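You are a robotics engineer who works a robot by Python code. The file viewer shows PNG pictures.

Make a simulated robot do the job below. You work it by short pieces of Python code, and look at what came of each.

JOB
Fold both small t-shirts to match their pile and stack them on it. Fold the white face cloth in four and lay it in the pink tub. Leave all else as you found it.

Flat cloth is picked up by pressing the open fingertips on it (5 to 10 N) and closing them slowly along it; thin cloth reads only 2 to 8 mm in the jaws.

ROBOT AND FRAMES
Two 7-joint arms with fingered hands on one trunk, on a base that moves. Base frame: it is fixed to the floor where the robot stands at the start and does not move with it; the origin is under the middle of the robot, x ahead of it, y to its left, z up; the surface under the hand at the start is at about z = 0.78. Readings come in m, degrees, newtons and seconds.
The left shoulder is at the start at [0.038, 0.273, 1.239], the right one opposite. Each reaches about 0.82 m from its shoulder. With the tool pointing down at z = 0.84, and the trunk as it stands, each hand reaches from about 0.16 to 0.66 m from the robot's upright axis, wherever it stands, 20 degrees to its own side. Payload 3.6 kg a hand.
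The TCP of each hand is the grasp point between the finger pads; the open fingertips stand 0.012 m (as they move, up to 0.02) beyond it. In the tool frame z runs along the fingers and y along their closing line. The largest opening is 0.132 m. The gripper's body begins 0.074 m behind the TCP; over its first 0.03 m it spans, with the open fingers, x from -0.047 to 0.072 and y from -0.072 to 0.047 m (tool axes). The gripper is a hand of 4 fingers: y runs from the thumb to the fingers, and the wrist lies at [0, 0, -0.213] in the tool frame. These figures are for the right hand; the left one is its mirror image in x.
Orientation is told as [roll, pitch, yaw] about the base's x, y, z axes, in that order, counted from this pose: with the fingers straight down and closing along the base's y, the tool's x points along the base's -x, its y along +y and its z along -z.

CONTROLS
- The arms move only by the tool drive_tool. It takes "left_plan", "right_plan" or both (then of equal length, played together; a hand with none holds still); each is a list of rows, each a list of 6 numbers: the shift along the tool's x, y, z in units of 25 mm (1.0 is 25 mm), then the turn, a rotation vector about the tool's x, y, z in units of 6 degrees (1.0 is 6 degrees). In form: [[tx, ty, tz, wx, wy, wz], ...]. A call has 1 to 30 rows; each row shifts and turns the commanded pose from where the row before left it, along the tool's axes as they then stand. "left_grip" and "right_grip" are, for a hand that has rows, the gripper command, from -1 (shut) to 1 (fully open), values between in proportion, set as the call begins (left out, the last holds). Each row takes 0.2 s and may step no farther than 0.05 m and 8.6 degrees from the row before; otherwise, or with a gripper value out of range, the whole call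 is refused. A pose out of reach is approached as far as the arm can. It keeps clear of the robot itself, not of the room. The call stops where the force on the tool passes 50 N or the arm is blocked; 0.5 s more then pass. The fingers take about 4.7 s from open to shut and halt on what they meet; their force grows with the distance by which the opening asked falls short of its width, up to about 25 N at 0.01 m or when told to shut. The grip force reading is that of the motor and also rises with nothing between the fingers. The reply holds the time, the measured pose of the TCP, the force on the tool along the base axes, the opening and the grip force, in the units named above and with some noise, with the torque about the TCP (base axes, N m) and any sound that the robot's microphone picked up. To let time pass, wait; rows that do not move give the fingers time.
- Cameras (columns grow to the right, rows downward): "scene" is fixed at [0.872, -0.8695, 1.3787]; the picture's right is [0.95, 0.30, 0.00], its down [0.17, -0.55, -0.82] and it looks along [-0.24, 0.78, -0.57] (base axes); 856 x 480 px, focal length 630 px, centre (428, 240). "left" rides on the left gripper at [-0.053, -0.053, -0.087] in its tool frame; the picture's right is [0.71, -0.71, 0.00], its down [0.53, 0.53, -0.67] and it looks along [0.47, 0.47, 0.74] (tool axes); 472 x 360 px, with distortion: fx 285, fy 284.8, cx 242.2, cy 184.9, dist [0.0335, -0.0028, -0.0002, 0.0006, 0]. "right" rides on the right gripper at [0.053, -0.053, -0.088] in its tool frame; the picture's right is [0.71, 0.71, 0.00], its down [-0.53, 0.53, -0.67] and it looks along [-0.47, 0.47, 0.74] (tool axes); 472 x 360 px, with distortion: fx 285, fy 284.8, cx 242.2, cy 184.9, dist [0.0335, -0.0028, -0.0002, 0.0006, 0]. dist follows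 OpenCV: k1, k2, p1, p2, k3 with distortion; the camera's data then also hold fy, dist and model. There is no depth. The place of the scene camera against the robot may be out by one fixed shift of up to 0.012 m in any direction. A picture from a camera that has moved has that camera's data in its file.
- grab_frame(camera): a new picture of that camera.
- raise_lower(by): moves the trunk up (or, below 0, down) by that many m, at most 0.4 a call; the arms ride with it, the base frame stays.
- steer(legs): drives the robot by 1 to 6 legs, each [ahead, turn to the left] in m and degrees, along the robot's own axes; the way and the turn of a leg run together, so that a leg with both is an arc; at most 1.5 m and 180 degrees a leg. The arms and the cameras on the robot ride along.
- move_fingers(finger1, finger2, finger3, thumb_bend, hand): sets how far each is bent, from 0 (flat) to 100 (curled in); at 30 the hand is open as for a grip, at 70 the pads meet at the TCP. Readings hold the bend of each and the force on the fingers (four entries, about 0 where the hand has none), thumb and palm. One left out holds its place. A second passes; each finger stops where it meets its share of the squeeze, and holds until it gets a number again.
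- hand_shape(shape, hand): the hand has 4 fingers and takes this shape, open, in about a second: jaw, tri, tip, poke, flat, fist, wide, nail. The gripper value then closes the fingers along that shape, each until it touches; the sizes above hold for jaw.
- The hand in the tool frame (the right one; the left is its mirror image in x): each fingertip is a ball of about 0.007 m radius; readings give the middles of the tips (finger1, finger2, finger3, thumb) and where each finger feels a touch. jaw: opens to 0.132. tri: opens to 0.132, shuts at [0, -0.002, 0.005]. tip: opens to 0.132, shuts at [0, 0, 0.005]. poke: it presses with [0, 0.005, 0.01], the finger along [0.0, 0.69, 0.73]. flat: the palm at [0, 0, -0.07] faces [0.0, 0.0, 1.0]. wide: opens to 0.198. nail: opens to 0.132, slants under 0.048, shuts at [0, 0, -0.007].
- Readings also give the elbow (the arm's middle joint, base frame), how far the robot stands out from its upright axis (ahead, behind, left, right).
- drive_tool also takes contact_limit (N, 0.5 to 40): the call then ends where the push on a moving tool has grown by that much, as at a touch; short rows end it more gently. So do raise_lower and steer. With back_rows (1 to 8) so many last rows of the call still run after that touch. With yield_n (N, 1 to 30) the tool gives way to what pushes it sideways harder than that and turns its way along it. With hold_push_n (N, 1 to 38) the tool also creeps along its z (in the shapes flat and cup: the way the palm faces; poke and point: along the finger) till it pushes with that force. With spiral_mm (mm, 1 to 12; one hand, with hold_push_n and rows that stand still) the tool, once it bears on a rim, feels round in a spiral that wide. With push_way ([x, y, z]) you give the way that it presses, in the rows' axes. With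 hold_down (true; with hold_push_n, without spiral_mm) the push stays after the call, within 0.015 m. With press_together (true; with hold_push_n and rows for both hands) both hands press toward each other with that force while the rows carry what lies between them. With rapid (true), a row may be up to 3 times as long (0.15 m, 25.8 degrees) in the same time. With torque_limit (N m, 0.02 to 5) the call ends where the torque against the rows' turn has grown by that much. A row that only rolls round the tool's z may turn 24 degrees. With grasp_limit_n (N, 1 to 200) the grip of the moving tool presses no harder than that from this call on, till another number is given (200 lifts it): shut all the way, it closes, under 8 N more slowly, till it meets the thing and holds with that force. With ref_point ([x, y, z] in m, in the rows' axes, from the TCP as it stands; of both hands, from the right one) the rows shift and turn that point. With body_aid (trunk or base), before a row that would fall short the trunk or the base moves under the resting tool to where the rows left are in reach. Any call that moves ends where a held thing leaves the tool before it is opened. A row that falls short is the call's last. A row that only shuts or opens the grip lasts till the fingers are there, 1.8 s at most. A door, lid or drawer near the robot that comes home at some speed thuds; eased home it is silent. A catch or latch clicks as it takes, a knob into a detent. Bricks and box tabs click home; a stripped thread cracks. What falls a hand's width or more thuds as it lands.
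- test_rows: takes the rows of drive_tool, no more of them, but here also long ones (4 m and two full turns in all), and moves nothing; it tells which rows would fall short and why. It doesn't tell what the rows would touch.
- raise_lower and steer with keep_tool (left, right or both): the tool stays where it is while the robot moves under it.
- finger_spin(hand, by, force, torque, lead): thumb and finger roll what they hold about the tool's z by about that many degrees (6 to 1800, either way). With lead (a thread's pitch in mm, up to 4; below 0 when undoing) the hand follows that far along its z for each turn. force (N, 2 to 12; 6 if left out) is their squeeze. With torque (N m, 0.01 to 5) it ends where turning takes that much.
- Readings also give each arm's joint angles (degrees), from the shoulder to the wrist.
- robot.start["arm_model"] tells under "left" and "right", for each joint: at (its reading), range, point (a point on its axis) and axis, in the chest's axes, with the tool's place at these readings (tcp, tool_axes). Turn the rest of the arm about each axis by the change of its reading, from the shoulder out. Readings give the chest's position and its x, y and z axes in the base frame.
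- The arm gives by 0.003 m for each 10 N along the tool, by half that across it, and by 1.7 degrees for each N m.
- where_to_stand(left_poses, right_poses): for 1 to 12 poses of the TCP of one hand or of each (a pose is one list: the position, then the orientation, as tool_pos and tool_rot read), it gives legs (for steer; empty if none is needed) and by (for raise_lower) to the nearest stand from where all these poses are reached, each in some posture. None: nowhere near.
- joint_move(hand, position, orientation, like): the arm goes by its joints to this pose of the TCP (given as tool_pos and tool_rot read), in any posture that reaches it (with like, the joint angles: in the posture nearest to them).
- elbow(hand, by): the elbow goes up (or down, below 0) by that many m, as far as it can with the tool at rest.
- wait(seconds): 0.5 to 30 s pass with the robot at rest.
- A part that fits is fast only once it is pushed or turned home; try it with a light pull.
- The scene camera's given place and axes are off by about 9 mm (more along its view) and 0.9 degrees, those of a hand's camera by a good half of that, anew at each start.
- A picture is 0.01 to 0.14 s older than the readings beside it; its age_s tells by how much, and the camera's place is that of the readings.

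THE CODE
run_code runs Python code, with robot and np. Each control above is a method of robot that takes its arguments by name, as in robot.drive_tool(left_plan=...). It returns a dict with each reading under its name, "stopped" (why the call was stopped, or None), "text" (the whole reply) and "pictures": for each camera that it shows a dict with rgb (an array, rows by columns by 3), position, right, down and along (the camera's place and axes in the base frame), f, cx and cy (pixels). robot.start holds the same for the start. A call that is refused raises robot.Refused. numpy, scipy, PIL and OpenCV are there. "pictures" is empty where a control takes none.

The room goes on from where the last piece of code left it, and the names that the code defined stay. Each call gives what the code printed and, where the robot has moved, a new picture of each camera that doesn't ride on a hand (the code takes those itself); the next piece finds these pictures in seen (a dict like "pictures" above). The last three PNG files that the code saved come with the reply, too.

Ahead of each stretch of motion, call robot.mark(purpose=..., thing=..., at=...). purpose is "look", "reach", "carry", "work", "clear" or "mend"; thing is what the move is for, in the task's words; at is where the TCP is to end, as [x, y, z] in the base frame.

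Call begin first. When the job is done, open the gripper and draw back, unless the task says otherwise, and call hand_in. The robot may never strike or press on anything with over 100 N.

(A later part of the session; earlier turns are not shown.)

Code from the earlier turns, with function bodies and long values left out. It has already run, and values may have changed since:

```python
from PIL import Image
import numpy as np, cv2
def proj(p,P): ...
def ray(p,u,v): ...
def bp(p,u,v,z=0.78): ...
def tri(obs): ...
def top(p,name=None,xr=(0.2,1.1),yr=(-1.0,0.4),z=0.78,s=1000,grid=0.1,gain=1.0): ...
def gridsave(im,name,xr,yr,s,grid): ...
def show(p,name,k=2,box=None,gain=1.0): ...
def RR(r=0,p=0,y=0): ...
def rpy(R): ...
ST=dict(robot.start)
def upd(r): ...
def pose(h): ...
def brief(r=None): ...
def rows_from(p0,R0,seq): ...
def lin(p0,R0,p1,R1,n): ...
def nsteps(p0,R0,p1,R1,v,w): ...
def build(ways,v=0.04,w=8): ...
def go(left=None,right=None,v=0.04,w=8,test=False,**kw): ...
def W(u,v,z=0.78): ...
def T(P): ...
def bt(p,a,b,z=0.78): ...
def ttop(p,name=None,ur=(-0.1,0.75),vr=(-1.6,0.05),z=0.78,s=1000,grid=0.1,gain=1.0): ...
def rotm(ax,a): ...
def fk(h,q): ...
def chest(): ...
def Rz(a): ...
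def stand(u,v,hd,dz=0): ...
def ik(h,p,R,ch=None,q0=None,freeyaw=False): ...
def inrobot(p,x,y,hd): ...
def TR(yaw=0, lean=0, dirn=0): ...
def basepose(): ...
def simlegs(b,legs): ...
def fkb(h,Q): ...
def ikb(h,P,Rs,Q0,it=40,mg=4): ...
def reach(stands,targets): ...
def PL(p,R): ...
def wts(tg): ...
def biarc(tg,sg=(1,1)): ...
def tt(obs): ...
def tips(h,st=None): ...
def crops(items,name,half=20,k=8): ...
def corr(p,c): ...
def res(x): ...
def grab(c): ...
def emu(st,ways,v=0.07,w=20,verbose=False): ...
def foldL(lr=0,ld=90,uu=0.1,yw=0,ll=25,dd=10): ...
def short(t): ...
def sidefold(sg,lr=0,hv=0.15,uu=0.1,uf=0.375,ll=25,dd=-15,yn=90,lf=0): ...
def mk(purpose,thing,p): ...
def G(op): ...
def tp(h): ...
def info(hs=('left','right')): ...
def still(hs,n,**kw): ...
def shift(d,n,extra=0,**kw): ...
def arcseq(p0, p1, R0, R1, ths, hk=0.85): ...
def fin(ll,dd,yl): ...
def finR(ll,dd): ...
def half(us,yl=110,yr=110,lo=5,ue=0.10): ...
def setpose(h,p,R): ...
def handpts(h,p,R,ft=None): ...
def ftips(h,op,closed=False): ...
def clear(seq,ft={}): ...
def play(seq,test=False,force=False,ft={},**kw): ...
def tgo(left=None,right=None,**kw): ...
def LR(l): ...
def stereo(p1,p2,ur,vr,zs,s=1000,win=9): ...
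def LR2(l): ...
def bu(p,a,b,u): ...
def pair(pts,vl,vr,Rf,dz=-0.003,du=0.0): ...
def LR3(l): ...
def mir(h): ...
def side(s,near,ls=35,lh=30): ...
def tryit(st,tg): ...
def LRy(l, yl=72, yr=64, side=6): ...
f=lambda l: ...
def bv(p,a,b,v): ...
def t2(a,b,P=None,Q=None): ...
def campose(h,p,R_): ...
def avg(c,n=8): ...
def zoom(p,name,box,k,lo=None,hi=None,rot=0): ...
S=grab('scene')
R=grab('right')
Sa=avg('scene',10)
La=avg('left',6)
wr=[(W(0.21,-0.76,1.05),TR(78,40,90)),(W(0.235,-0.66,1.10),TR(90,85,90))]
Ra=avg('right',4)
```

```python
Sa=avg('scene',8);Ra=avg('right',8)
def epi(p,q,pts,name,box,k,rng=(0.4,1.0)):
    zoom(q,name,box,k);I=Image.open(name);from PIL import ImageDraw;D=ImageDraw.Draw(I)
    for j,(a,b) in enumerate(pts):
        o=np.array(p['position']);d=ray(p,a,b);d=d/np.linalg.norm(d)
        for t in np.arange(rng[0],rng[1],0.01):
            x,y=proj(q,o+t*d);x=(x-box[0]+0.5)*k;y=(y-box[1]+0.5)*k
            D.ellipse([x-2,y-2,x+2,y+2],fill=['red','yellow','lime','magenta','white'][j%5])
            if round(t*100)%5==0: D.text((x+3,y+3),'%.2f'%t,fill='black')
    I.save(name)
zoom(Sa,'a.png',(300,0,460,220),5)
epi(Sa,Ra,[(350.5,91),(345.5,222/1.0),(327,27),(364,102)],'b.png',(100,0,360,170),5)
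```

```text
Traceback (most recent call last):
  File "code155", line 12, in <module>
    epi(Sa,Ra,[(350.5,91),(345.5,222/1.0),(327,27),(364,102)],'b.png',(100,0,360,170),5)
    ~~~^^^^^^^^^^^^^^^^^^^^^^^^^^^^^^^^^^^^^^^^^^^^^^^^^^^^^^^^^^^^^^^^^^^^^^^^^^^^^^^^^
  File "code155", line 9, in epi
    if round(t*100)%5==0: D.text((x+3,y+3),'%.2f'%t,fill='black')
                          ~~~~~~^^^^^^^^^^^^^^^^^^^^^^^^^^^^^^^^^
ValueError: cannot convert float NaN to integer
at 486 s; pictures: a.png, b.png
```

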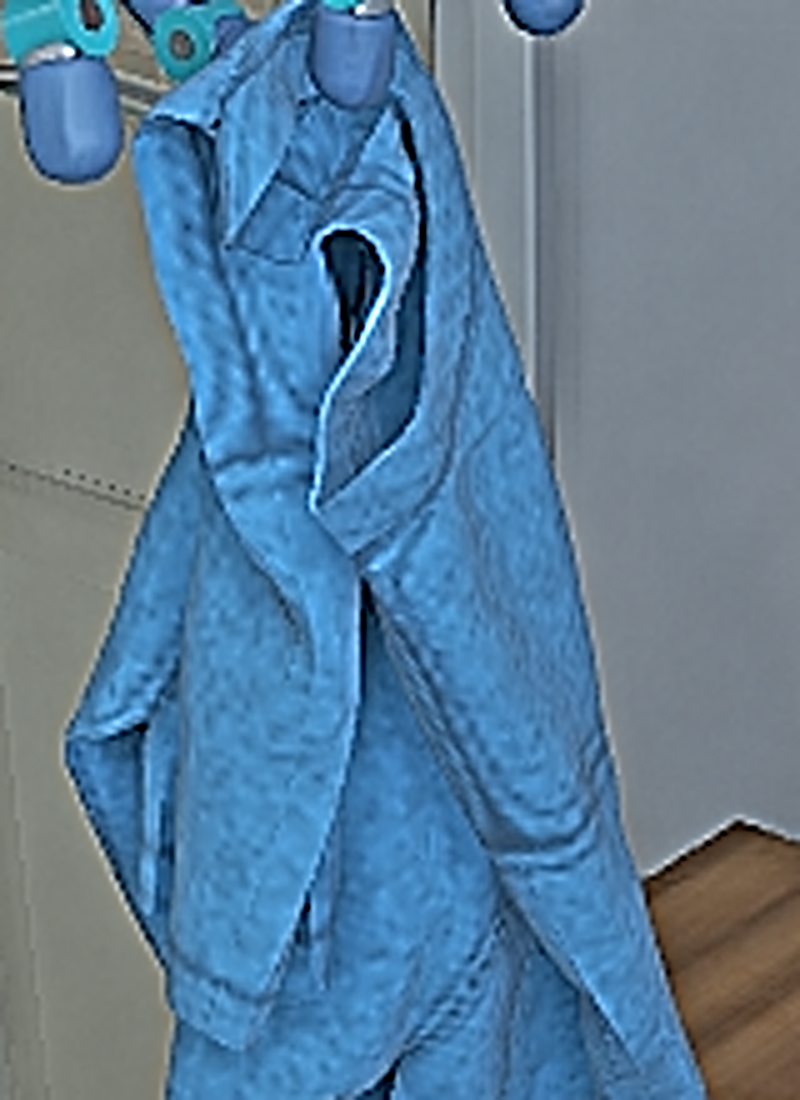

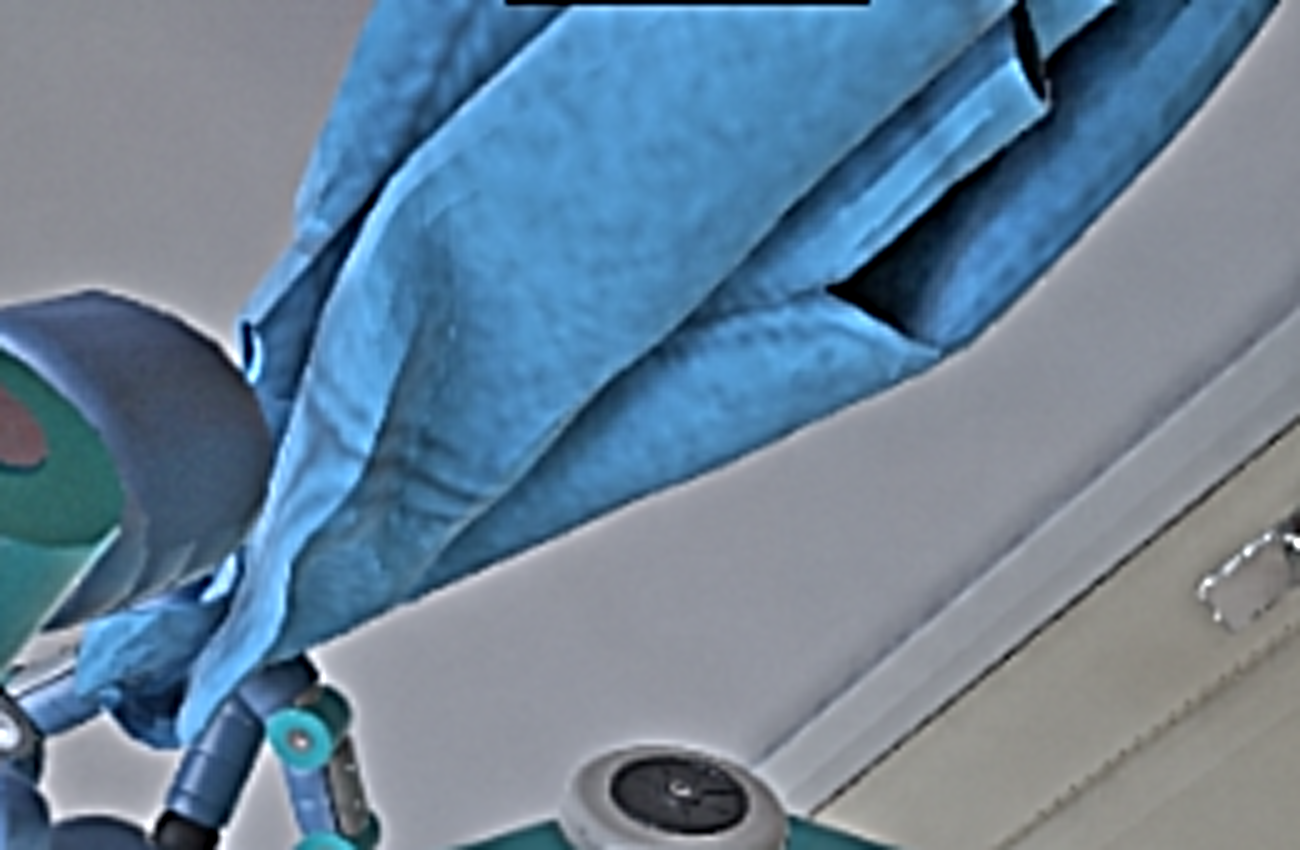

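```python
import inspect, linecache
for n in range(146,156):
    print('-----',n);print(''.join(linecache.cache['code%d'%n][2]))
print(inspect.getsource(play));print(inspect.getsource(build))
Sa=avg('scene');Ra=avg('right');La=avg('left')
show(Sa,'s.png',3,(250,0,550,400));show(Ra,'r.png',2);show(La,'l.png',2)
print(tt([(Sa,350.5,91),(Ra,171,87)]));info()
```

```text
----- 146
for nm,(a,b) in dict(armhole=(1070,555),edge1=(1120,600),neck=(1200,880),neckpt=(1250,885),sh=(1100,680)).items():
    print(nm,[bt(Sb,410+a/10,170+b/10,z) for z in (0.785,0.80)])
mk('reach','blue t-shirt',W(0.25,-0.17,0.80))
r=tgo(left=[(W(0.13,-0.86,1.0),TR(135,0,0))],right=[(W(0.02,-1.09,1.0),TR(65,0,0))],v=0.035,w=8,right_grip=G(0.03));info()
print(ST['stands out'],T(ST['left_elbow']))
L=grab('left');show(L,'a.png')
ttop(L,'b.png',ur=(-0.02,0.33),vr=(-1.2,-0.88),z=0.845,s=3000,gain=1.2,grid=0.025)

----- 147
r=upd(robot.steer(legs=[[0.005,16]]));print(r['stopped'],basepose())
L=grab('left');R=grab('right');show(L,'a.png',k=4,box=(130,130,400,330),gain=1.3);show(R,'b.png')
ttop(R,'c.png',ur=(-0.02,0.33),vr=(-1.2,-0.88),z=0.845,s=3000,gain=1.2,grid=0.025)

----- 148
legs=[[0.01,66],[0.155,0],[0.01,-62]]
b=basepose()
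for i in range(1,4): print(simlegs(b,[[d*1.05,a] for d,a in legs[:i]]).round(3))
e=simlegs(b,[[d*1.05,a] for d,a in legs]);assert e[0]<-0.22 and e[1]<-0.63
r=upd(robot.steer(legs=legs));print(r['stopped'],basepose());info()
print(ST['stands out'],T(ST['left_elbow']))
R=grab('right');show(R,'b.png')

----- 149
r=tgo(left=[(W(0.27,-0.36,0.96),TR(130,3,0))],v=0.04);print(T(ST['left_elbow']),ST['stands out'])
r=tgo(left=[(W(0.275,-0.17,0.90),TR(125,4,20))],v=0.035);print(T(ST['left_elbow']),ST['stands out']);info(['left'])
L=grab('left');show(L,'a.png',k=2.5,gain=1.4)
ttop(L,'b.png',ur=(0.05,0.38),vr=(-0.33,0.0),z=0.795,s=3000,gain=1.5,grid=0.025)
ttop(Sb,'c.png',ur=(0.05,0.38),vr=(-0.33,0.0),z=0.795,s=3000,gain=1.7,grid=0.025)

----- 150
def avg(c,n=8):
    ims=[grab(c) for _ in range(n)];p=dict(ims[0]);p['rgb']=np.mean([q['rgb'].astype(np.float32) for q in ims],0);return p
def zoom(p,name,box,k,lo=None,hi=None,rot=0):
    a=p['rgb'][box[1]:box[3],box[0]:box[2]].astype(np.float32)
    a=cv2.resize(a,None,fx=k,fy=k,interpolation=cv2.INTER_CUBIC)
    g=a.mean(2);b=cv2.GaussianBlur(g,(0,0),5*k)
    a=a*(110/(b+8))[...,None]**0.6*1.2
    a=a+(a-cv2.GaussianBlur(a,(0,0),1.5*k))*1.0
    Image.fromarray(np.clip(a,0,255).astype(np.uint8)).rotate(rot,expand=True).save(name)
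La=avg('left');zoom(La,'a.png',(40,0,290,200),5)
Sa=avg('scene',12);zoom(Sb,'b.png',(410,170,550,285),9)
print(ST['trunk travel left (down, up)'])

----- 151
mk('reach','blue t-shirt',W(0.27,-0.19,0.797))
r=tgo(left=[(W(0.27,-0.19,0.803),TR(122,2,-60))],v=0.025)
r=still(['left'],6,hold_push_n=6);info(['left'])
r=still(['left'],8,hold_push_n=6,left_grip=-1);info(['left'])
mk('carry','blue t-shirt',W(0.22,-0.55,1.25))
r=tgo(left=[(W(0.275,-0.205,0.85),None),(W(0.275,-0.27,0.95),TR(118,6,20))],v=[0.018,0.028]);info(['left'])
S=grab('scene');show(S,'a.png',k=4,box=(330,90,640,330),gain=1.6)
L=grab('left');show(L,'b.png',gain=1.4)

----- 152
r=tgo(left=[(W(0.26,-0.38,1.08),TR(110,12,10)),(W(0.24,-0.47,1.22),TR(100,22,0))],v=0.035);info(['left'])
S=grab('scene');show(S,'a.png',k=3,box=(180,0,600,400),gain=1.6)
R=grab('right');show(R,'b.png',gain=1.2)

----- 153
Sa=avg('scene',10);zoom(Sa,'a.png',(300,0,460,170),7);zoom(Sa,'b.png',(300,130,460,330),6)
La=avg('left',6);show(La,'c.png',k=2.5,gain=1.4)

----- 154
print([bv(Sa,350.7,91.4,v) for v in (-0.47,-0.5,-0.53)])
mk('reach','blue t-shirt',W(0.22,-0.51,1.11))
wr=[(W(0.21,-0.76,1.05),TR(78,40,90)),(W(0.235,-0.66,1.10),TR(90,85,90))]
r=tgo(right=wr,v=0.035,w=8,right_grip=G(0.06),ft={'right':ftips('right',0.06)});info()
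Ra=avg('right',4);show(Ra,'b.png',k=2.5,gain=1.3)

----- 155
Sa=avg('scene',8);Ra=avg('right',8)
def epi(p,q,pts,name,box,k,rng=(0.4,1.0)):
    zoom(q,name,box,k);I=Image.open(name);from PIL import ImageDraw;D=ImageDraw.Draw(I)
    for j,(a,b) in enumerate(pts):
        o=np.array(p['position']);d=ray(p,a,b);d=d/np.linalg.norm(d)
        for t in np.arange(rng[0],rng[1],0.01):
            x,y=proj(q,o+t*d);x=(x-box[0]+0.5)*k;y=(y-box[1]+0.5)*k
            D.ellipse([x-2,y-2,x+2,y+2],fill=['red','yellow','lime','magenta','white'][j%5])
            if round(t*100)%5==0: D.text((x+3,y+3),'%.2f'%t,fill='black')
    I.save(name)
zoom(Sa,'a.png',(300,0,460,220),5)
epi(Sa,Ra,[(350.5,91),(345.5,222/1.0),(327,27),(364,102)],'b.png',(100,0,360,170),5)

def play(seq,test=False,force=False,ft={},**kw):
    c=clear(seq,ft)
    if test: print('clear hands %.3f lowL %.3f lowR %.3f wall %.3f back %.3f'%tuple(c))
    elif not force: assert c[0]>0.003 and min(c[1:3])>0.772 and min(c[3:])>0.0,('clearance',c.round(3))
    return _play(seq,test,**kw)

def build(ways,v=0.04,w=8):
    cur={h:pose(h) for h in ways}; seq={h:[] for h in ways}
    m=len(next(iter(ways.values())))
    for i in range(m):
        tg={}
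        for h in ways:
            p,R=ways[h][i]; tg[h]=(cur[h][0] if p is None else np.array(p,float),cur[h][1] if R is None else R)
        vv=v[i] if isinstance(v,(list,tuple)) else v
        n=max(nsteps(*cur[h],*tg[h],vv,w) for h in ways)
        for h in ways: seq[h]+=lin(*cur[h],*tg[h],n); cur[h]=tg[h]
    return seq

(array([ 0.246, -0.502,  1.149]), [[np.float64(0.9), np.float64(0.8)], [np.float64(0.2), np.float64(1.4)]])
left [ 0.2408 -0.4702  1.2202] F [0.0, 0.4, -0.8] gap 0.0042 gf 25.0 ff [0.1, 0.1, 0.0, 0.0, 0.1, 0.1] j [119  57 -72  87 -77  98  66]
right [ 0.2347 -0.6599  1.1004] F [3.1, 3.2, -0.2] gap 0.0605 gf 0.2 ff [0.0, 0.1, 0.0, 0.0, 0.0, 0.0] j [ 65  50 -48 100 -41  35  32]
at 486 s; pictures: s.png, r.png, l.png
```

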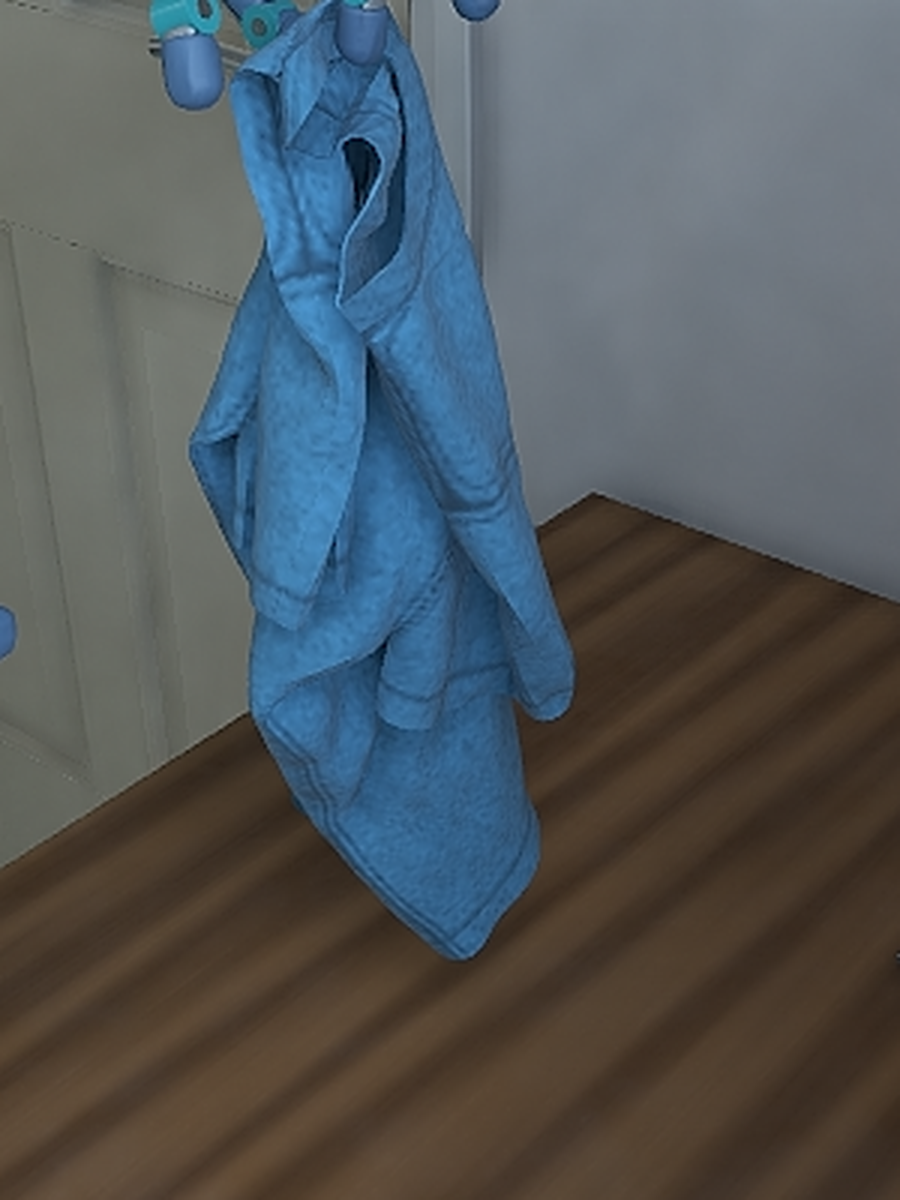

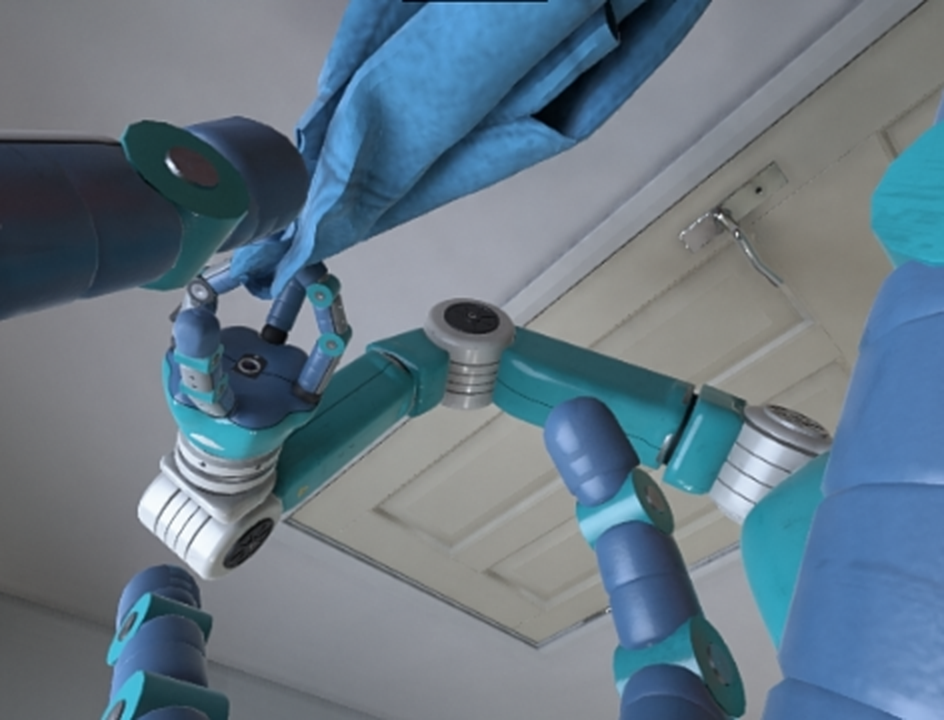

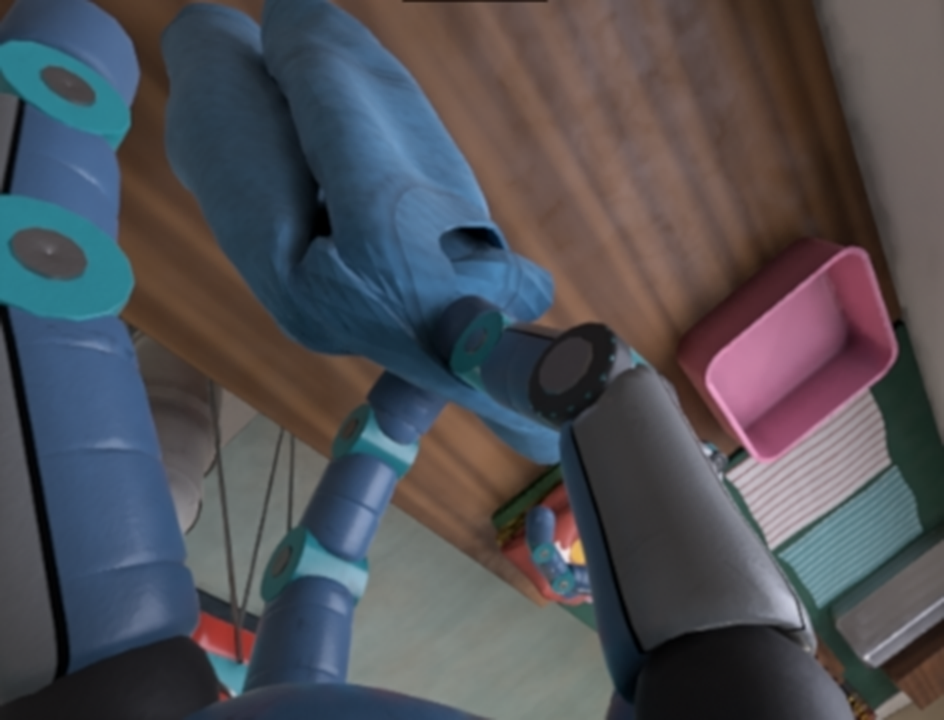

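```python
from PIL import ImageDraw
def epi(p,q,pts,name,box,k,rng=(0.4,1.0),st=0.005):
    zoom(q,name,box,k);I=Image.open(name);D=ImageDraw.Draw(I)
    for j,(a,b) in enumerate(pts):
        o=np.array(p['position']);d=ray(p,a,b);d=d/np.linalg.norm(d)
        for t in np.arange(rng[0],rng[1],st):
            x,y=proj(q,o+t*d)
            if not np.isfinite(x): continue
            x=(x-box[0]+0.5)*k;y=(y-box[1]+0.5)*k
            D.ellipse([x-1.5,y-1.5,x+1.5,y+1.5],fill=['red','yellow','lime','magenta','white'][j%5])
            if round(t*1000)%20==0: D.text((x+3,y+3),'%.2f'%t,fill='black')
    I.save(name)
epi(Sa,Ra,[(350.5,91),(349,209),(328,25),(363,101)],'b.png',(100,0,360,170),5,rng=(0.55,0.8))
zoom(Sa,'a.png',(300,0,460,220),5)
print([ (np.round(T(x),3)) for x in ST['left_fingertips']] if 'left_fingertips' in ST else [k for k in ST])
```

```text
[array([-0.541, -0.421,  0.004]), array([-0.474, -0.384,  0.003]), array([-0.398, -0.369,  0.004]), array([-0.47 , -0.397,  0.005])]
at 486 s; pictures: b.png, a.png
```

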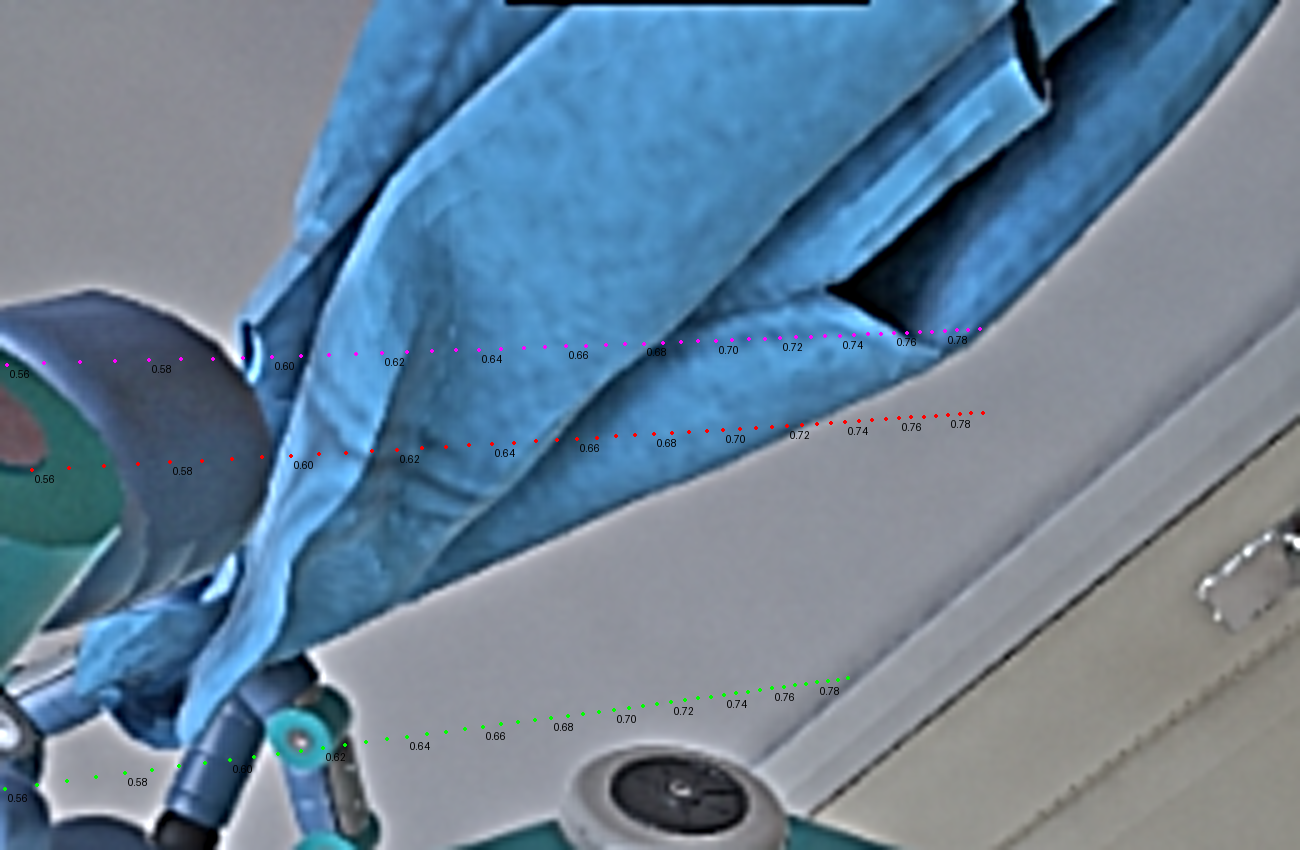

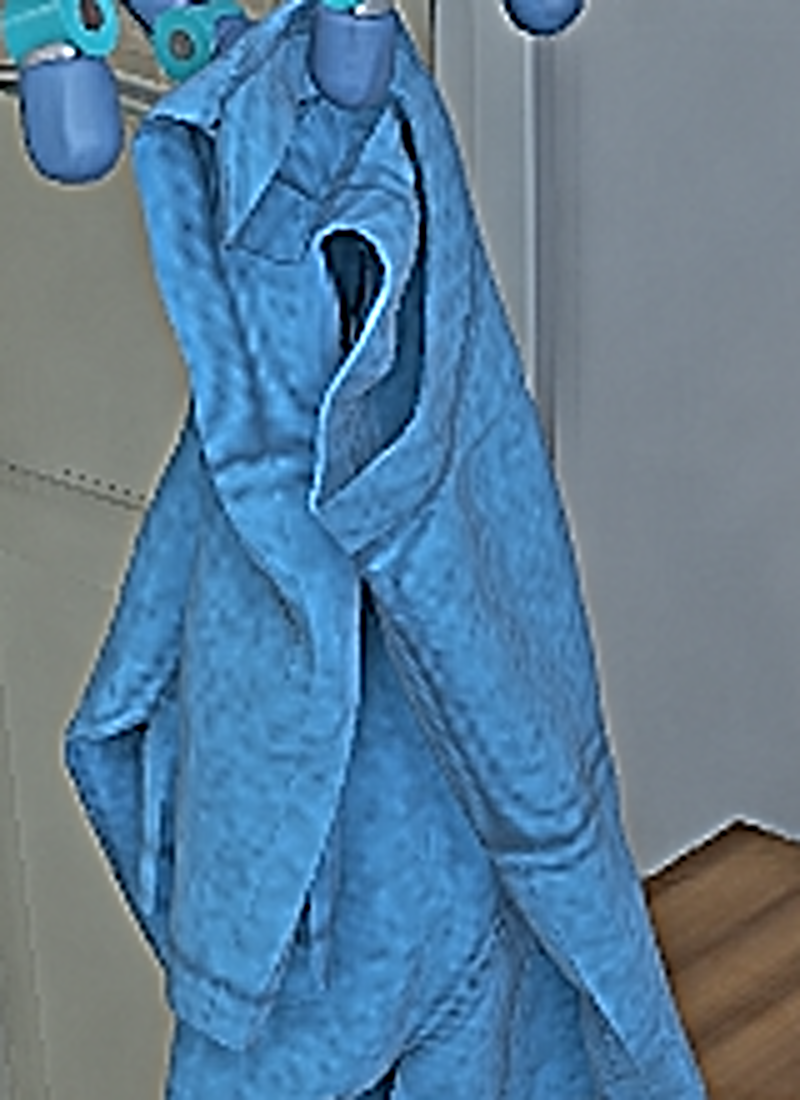

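```python
for nm,(a,b) in dict(ridge=((341,92),(174,93)),seam=((361,90),(156,88)),collar=((363,101),(149,69)),ridge2=((359,124),(187,48)),seam2=((372,125),(178,36)),top=((328,25),(138,148)),hemA=((349,209),(250,-20))).items():
    print(nm,tt([(Sa,*a),(Ra,*b)]))
print(T(Sa['position']),T(Ra['position']))
```

```text
ridge (array([ 0.242, -0.509,  1.149]), [[np.float64(1.5), np.float64(1.3)], [np.float64(0.3), np.float64(2.4)]])
seam (array([ 0.257, -0.502,  1.155]), [[np.float64(-1.9), np.float64(-1.7)], [np.float64(-0.5), np.float64(-3.1)]])
collar (array([ 0.267, -0.508,  1.146]), [[np.float64(0.5), np.float64(0.5)], [np.float64(0.1), np.float64(1.0)]])
ridge2 (array([ 0.255, -0.501,  1.117]), [[np.float64(1.1), np.float64(1.2)], [np.float64(0.2), np.float64(2.3)]])
seam2 (array([ 0.264, -0.494,  1.117]), [[np.float64(0.7), np.float64(0.8)], [np.float64(0.1), np.float64(1.5)]])
top (array([ 0.235, -0.512,  1.21 ]), [[np.float64(1.9), np.float64(1.3)], [np.float64(0.4), np.float64(2.2)]])
hemA (array([ 0.261, -0.536,  1.049]), [[np.float64(-4.8), np.float64(-6.7)], [np.float64(0.6), np.float64(-18.6)]])
[ 0.64787055 -0.90486705  1.37539028] [ 0.27488371 -0.73585697  1.05878298]
at 486 s; pictures: none, as the robot has not moved
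```

```python
mk('reach','blue t-shirt',W(0.238,-0.494,1.135))
Rr=TR(70,87,90)
ft={'right':ftips('right',0.042)}
go(right=[(W(0.238,-0.535,1.135),Rr),(W(0.238,-0.494,1.135),Rr)],test=True,ft=ft)
r=tgo(right=[(W(0.238,-0.533,1.133),Rr)],v=0.025,w=6,right_grip=G(0.042),ft=ft);info()
Sa=avg('scene',6);Ra=avg('right',6)
zoom(Sa,'a.png',(250,0,460,220),5);zoom(Ra,'b.png',(60,0,400,300),4)
for t in ST['right_fingertips']:
    p,R_=pose('right');X=p+R_@np.array(t);print(T(X).round(3),proj(Sa,X).round(1),proj(Ra,X).round(1))
```

```text
clear hands -0.003 lowL 1.203 lowR 1.003 wall 0.378 back 0.374
every row is in reach
right fingertips at the last pose, as now bent (base frame): [[0.598, -0.336, 1.051], [0.599, -0.322, 1.148], [0.659, -0.356, 1.226], [0.664, -0.348, 1.123]]
clear hands -0.003 lowL 1.203 lowR 1.002 wall 0.378 back 0.374
Traceback (most recent call last):
  File "code160", line 5, in <module>
    r=tgo(right=[(W(0.238,-0.533,1.133),Rr)],v=0.025,w=6,right_grip=G(0.042),ft=ft);info()
  File "code53", line 45, in tgo
    return go(left=left,right=right,**kw)
  File "code3", line 52, in go
    return play(build(ways,v,w),test,**kw)
  File "code53", line 35, in play
    elif not force: assert c[0]>0.003 and min(c[1:3])>0.772 and min(c[3:])>0.0,('clearance',c.round(3))
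                           ^^^^^^^^^^^^^^^^^^^^^^^^^^^^^^^^^^^^^^^^^^^^^^^^^^^
AssertionError: ('clearance', array([-0.003,  1.203,  1.002,  0.378,  0.374]))
at 486 s; pictures: scene
```

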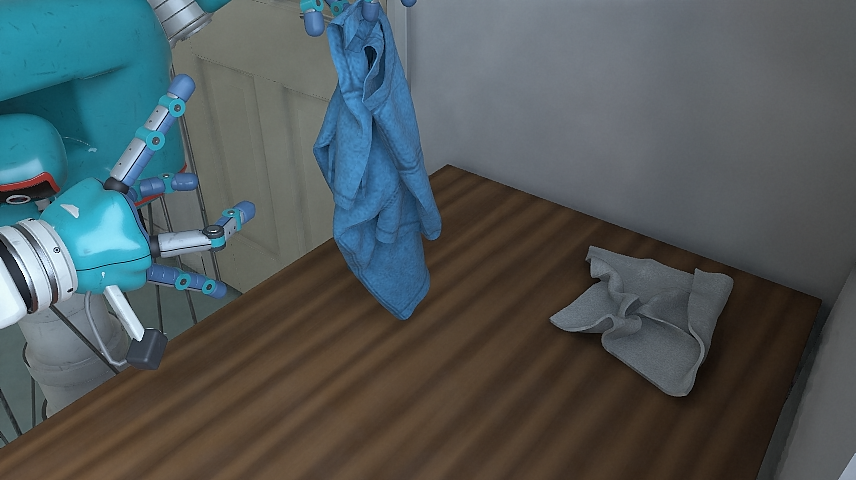

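```python
p,R_=pose('left')
for t in ST['left_fingertips']:
    X=p+R_@np.array(t);print(T(X).round(3),proj(Sa,X).round(1))
for yaw in (45,50,55,60,70,100,105,110,115,120,125):
  for lean in (87,100):
    Rr=TR(yaw,lean,90)
    seq=build({'right':[(W(0.238,-0.535,1.135),Rr),(W(0.238,-0.494,1.135),Rr)]},0.025,6)
    c=clear(seq,ft);c2=clear({'right':seq['right'][-1:]*1+seq['right'][-1:]},{'right':ftips('right',0.004,True)})
    print(yaw,lean,c[0].round(3),c2[0].round(3))
```

```text
[ 0.229 -0.395  1.211] [408.2  -2.7]
[ 0.231 -0.472  1.213] [356.8  11.4]
[ 0.255 -0.545  1.222] [316.7  25.1]
[ 0.244 -0.469  1.216] [369.1   9.9]
45 87 0.03 0.024
45 100 0.035 0.024
50 87 0.024 0.021
50 100 0.029 0.02
55 87 0.018 0.017
55 100 0.022 0.017
60 87 0.011 0.015
60 100 0.015 0.014
70 87 -0.003 0.011
70 100 -0.001 0.011
100 87 0.008 0.0
100 100 0.012 0.015
105 87 0.005 0.001
105 100 0.019 0.015
110 87 0.003 0.004
110 100 0.023 0.015
115 87 0.004 0.006
115 100 0.022 0.017
120 87 0.005 0.011
120 100 0.022 0.019
125 87 0.009 0.015
125 100 0.024 0.022
at 486 s; pictures: none, as the robot has not moved
```

```python
Rr=TR(112,98,90)
mk('reach','blue t-shirt',W(0.24,-0.494,1.13))
go(right=[(W(0.24,-0.533,1.124),Rr),(W(0.24,-0.494,1.13),Rr)],test=True,ft=ft)
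r=tgo(right=[(W(0.24,-0.533,1.124),Rr)],v=0.025,w=6,right_grip=G(0.042),ft=ft);info()
Sa=avg('scene',6);Ra=avg('right',6)
zoom(Sa,'a.png',(250,0,460,220),5);zoom(Ra,'b.png',(60,0,400,300),4)
for t in ST['right_fingertips']:
    p,R_=pose('right');X=p+R_@np.array(t);print(T(X).round(3),proj(Sa,X).round(1),proj(Ra,X).round(1))
```

```text
clear hands 0.021 lowL 1.203 lowR 1.002 wall 0.378 back 0.349
every row is in reach
right fingertips at the last pose, as now bent (base frame): [[0.666, -0.345, 1.047], [0.602, -0.322, 1.118], [0.591, -0.348, 1.218], [0.665, -0.349, 1.145]]
clear hands 0.036 lowL 1.203 lowR 1.001 wall 0.378 back 0.349
left [ 0.2409 -0.4704  1.2202] F [0.2, 0.4, -0.4] gap 0.0042 gf 24.9 ff [0.0, 0.1, 0.0, 0.0, 0.0, 0.0] j [119  57 -72  87 -77  98  66]
right [ 0.241  -0.5331  1.1241] F [3.4, 3.6, 0.0] gap 0.0413 gf 0.0 ff [0.1, 0.0, 0.1, 0.1, 0.1, 0.1] j [ 65  25 -44  88 -50  27   8]
[ 0.276 -0.529  1.037] [360.9 215.3] [ 660.2 -129.9]
[ 0.215 -0.525  1.115] [313.1 125. ] [278.4 206.5]
[ 0.207 -0.55   1.208] [275.8  32.7] [ 91.8 290.3]
[ 0.267 -0.53   1.135] [347.7 120.8] [155.8 118.2]
at 488 s; pictures: scene, a.png, b.png
```

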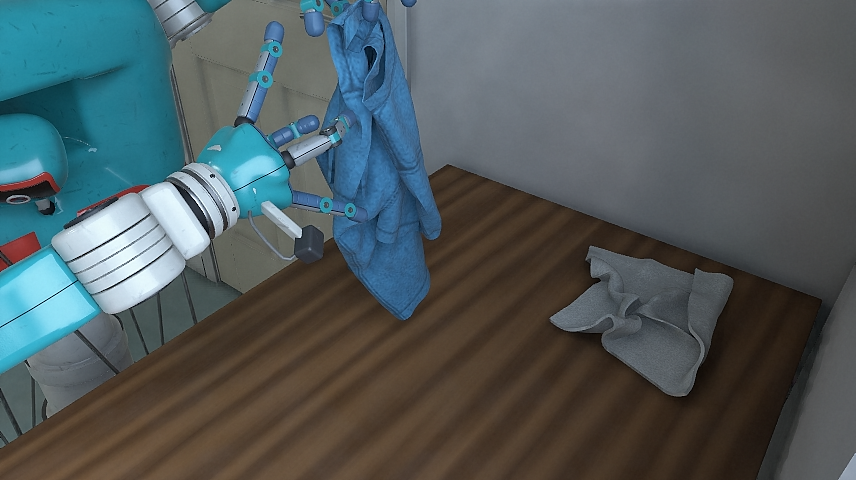

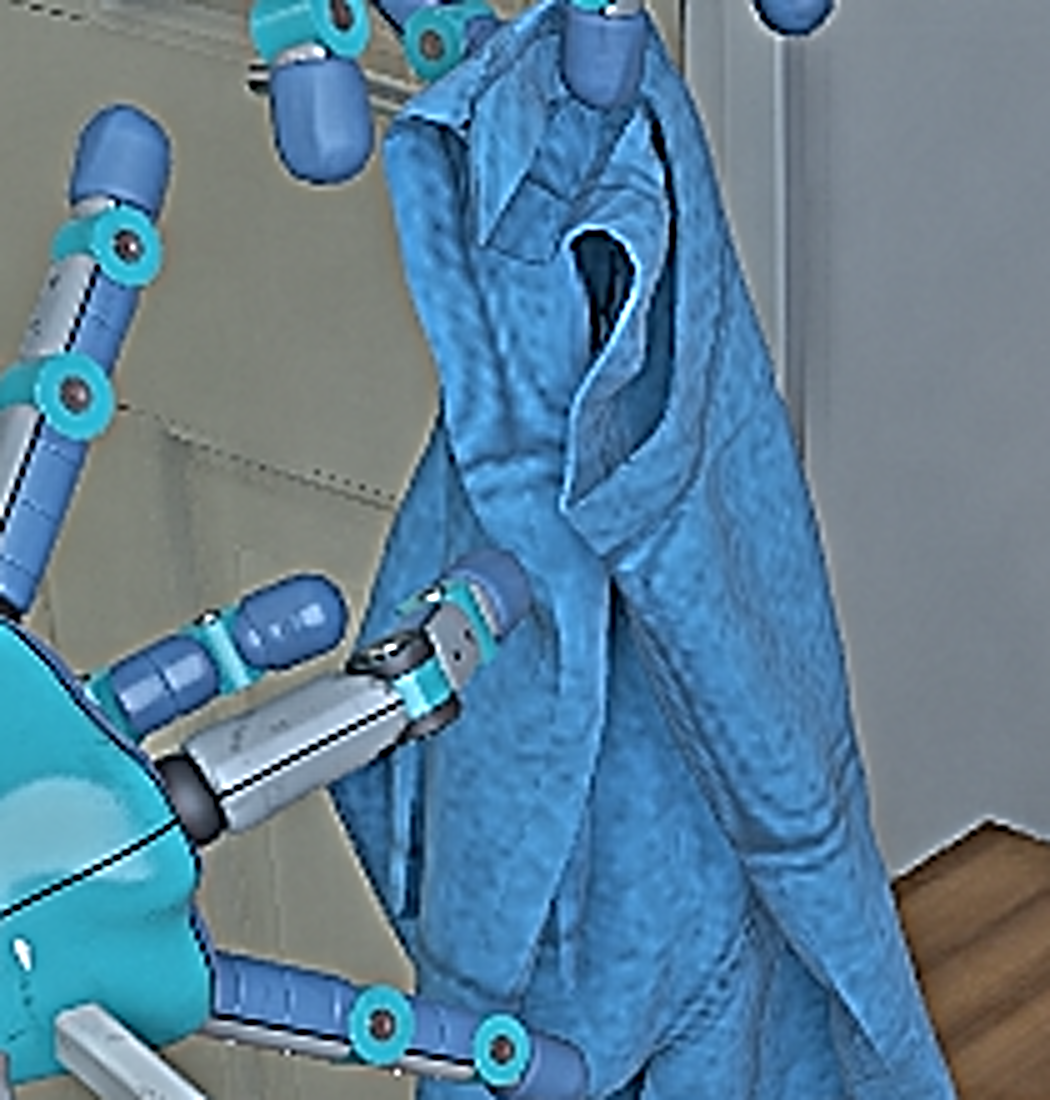

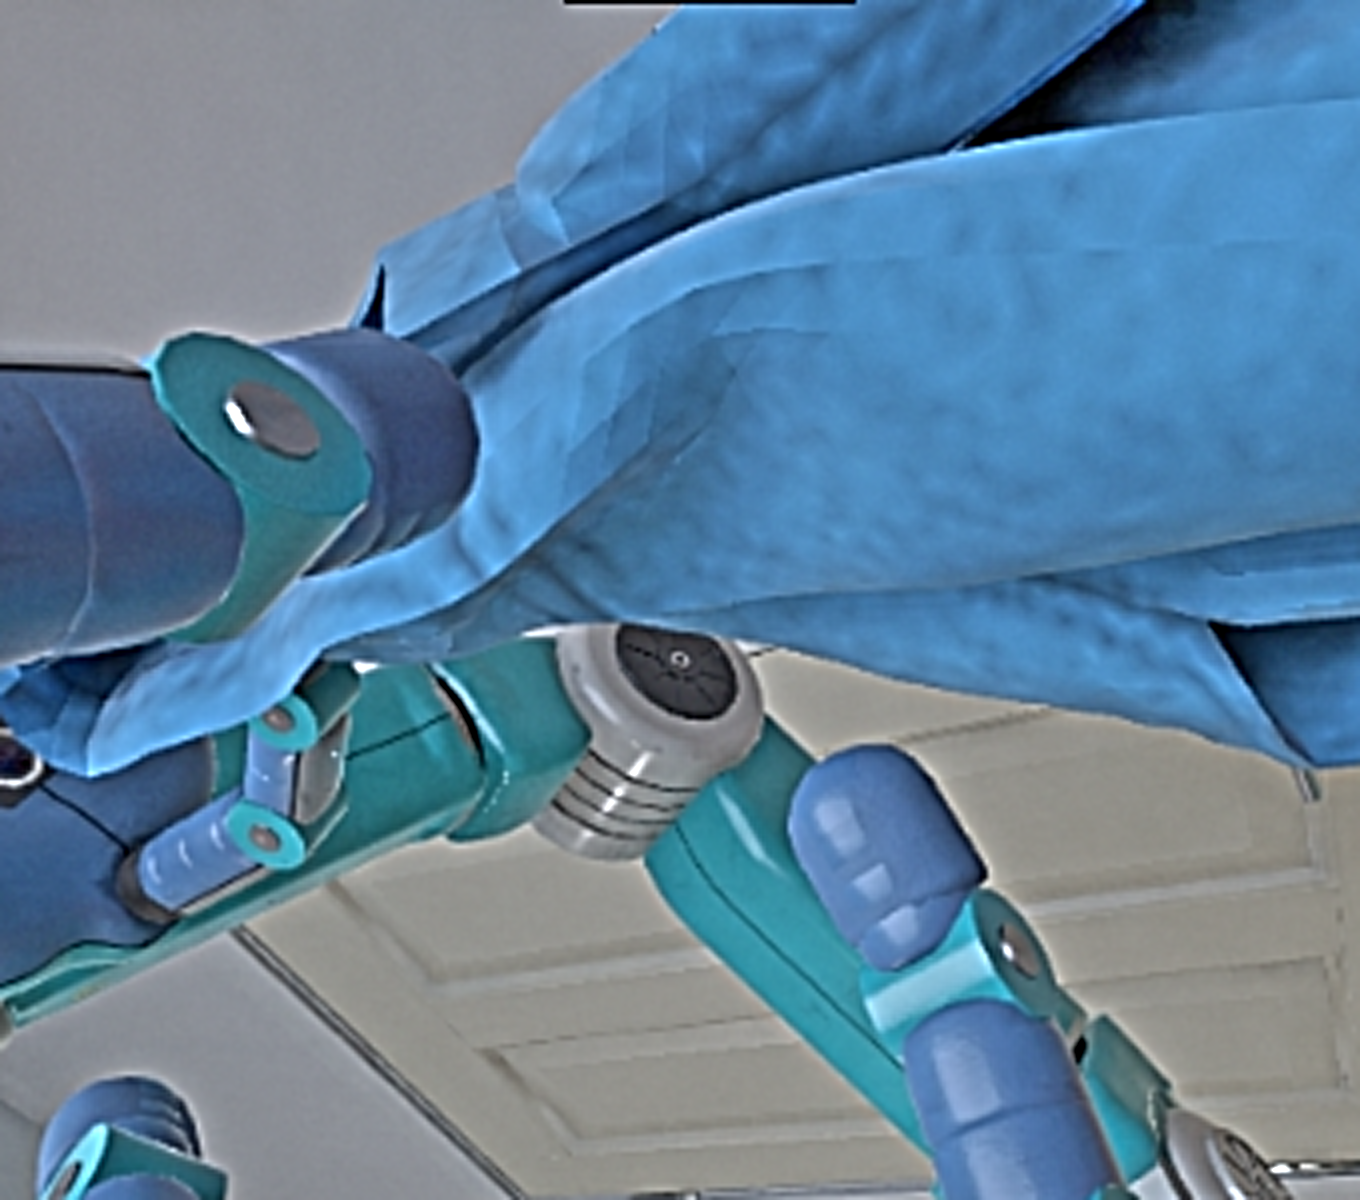

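```python
for nm,(a,b) in dict(ridge=((341,92),(181,146)),collar=((363,101),(156,62)),neckB=((372,114),(190,45)),seam2=((372,125),(240,53)),sil=((342,85),(215,154))).items():
    print(nm,tt([(Sa,*a),(Ra,*b)]))
for px in [(175,92),(190,80),(240,53),(215,154),(260,150)]:
    print(px,[bv(Ra,*px,v) for v in (-0.51,-0.5,-0.49)])
```

```text
ridge (array([ 0.242, -0.509,  1.149]), [[np.float64(1.8), np.float64(0.5)], [np.float64(0.0), np.float64(4.0)]])
collar (array([ 0.271, -0.505,  1.144]), [[np.float64(5.7), np.float64(3.3)], [np.float64(-1.6), np.float64(17.5)]])
neckB (array([ 0.272, -0.499,  1.13 ]), [[np.float64(3.1), np.float64(2.1)], [np.float64(-1.5), np.float64(10.4)]])
seam2 (array([ 0.263, -0.492,  1.115]), [[np.float64(1.3), np.float64(0.9)], [np.float64(-0.9), np.float64(4.3)]])
sil (array([ 0.224, -0.491,  1.147]), [[np.float64(0.2), np.float64(0.1)], [np.float64(0.0), np.float64(0.4)]])
(175, 92) [array([ 0.266, -0.51 ,  1.136]), array([ 0.263, -0.5  ,  1.142]), array([ 0.259, -0.49 ,  1.148])]
(190, 80) [array([ 0.268, -0.51 ,  1.129]), array([ 0.265, -0.5  ,  1.134]), array([ 0.262, -0.49 ,  1.139])]
(240, 53) [array([ 0.27 , -0.51 ,  1.109]), array([ 0.267, -0.5  ,  1.112]), array([ 0.264, -0.49 ,  1.115])]
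(215, 154) [array([ 0.237, -0.51 ,  1.136]), array([ 0.23 , -0.5  ,  1.141]), array([ 0.223, -0.49 ,  1.147])]
(260, 150) [array([ 0.233, -0.51 ,  1.117]), array([ 0.226, -0.5  ,  1.121]), array([ 0.219, -0.49 ,  1.124])]
at 488 s; pictures: none, as the robot has not moved
```

```python
mk('reach','blue t-shirt',W(0.233,-0.489,1.13))
r=tgo(right=[(W(0.234,-0.515,1.127),None),(W(0.233,-0.489,1.13),None)],v=0.012,w=6,ft=ft)
r=still(['right'],7,right_grip=-1);info()
Sa=avg('scene',4);Ra=avg('right',4)
zoom(Sa,'a.png',(250,0,460,220),5);zoom(Ra,'b.png',(60,0,400,300),4)
```

```text
clear hands 0.016 lowL 1.203 lowR 1.027 wall 0.378 back 0.350
left [ 0.2409 -0.4702  1.2202] F [0.0, 0.5, -0.4] gap 0.0042 gf 25.2 ff [0.0, 0.1, 0.1, 0.0, 0.1, 0.0] j [119  57 -72  87 -77  98  66]
right [ 0.2326 -0.4893  1.1305] F [3.5, 3.5, -0.2] gap 0.0 gf 25.0 ff [0.0, 0.0, 0.0, 0.0, 0.0, 0.0] j [ 70  20 -47  84 -51  23   9]
at 496 s; pictures: scene, a.png, b.png
```

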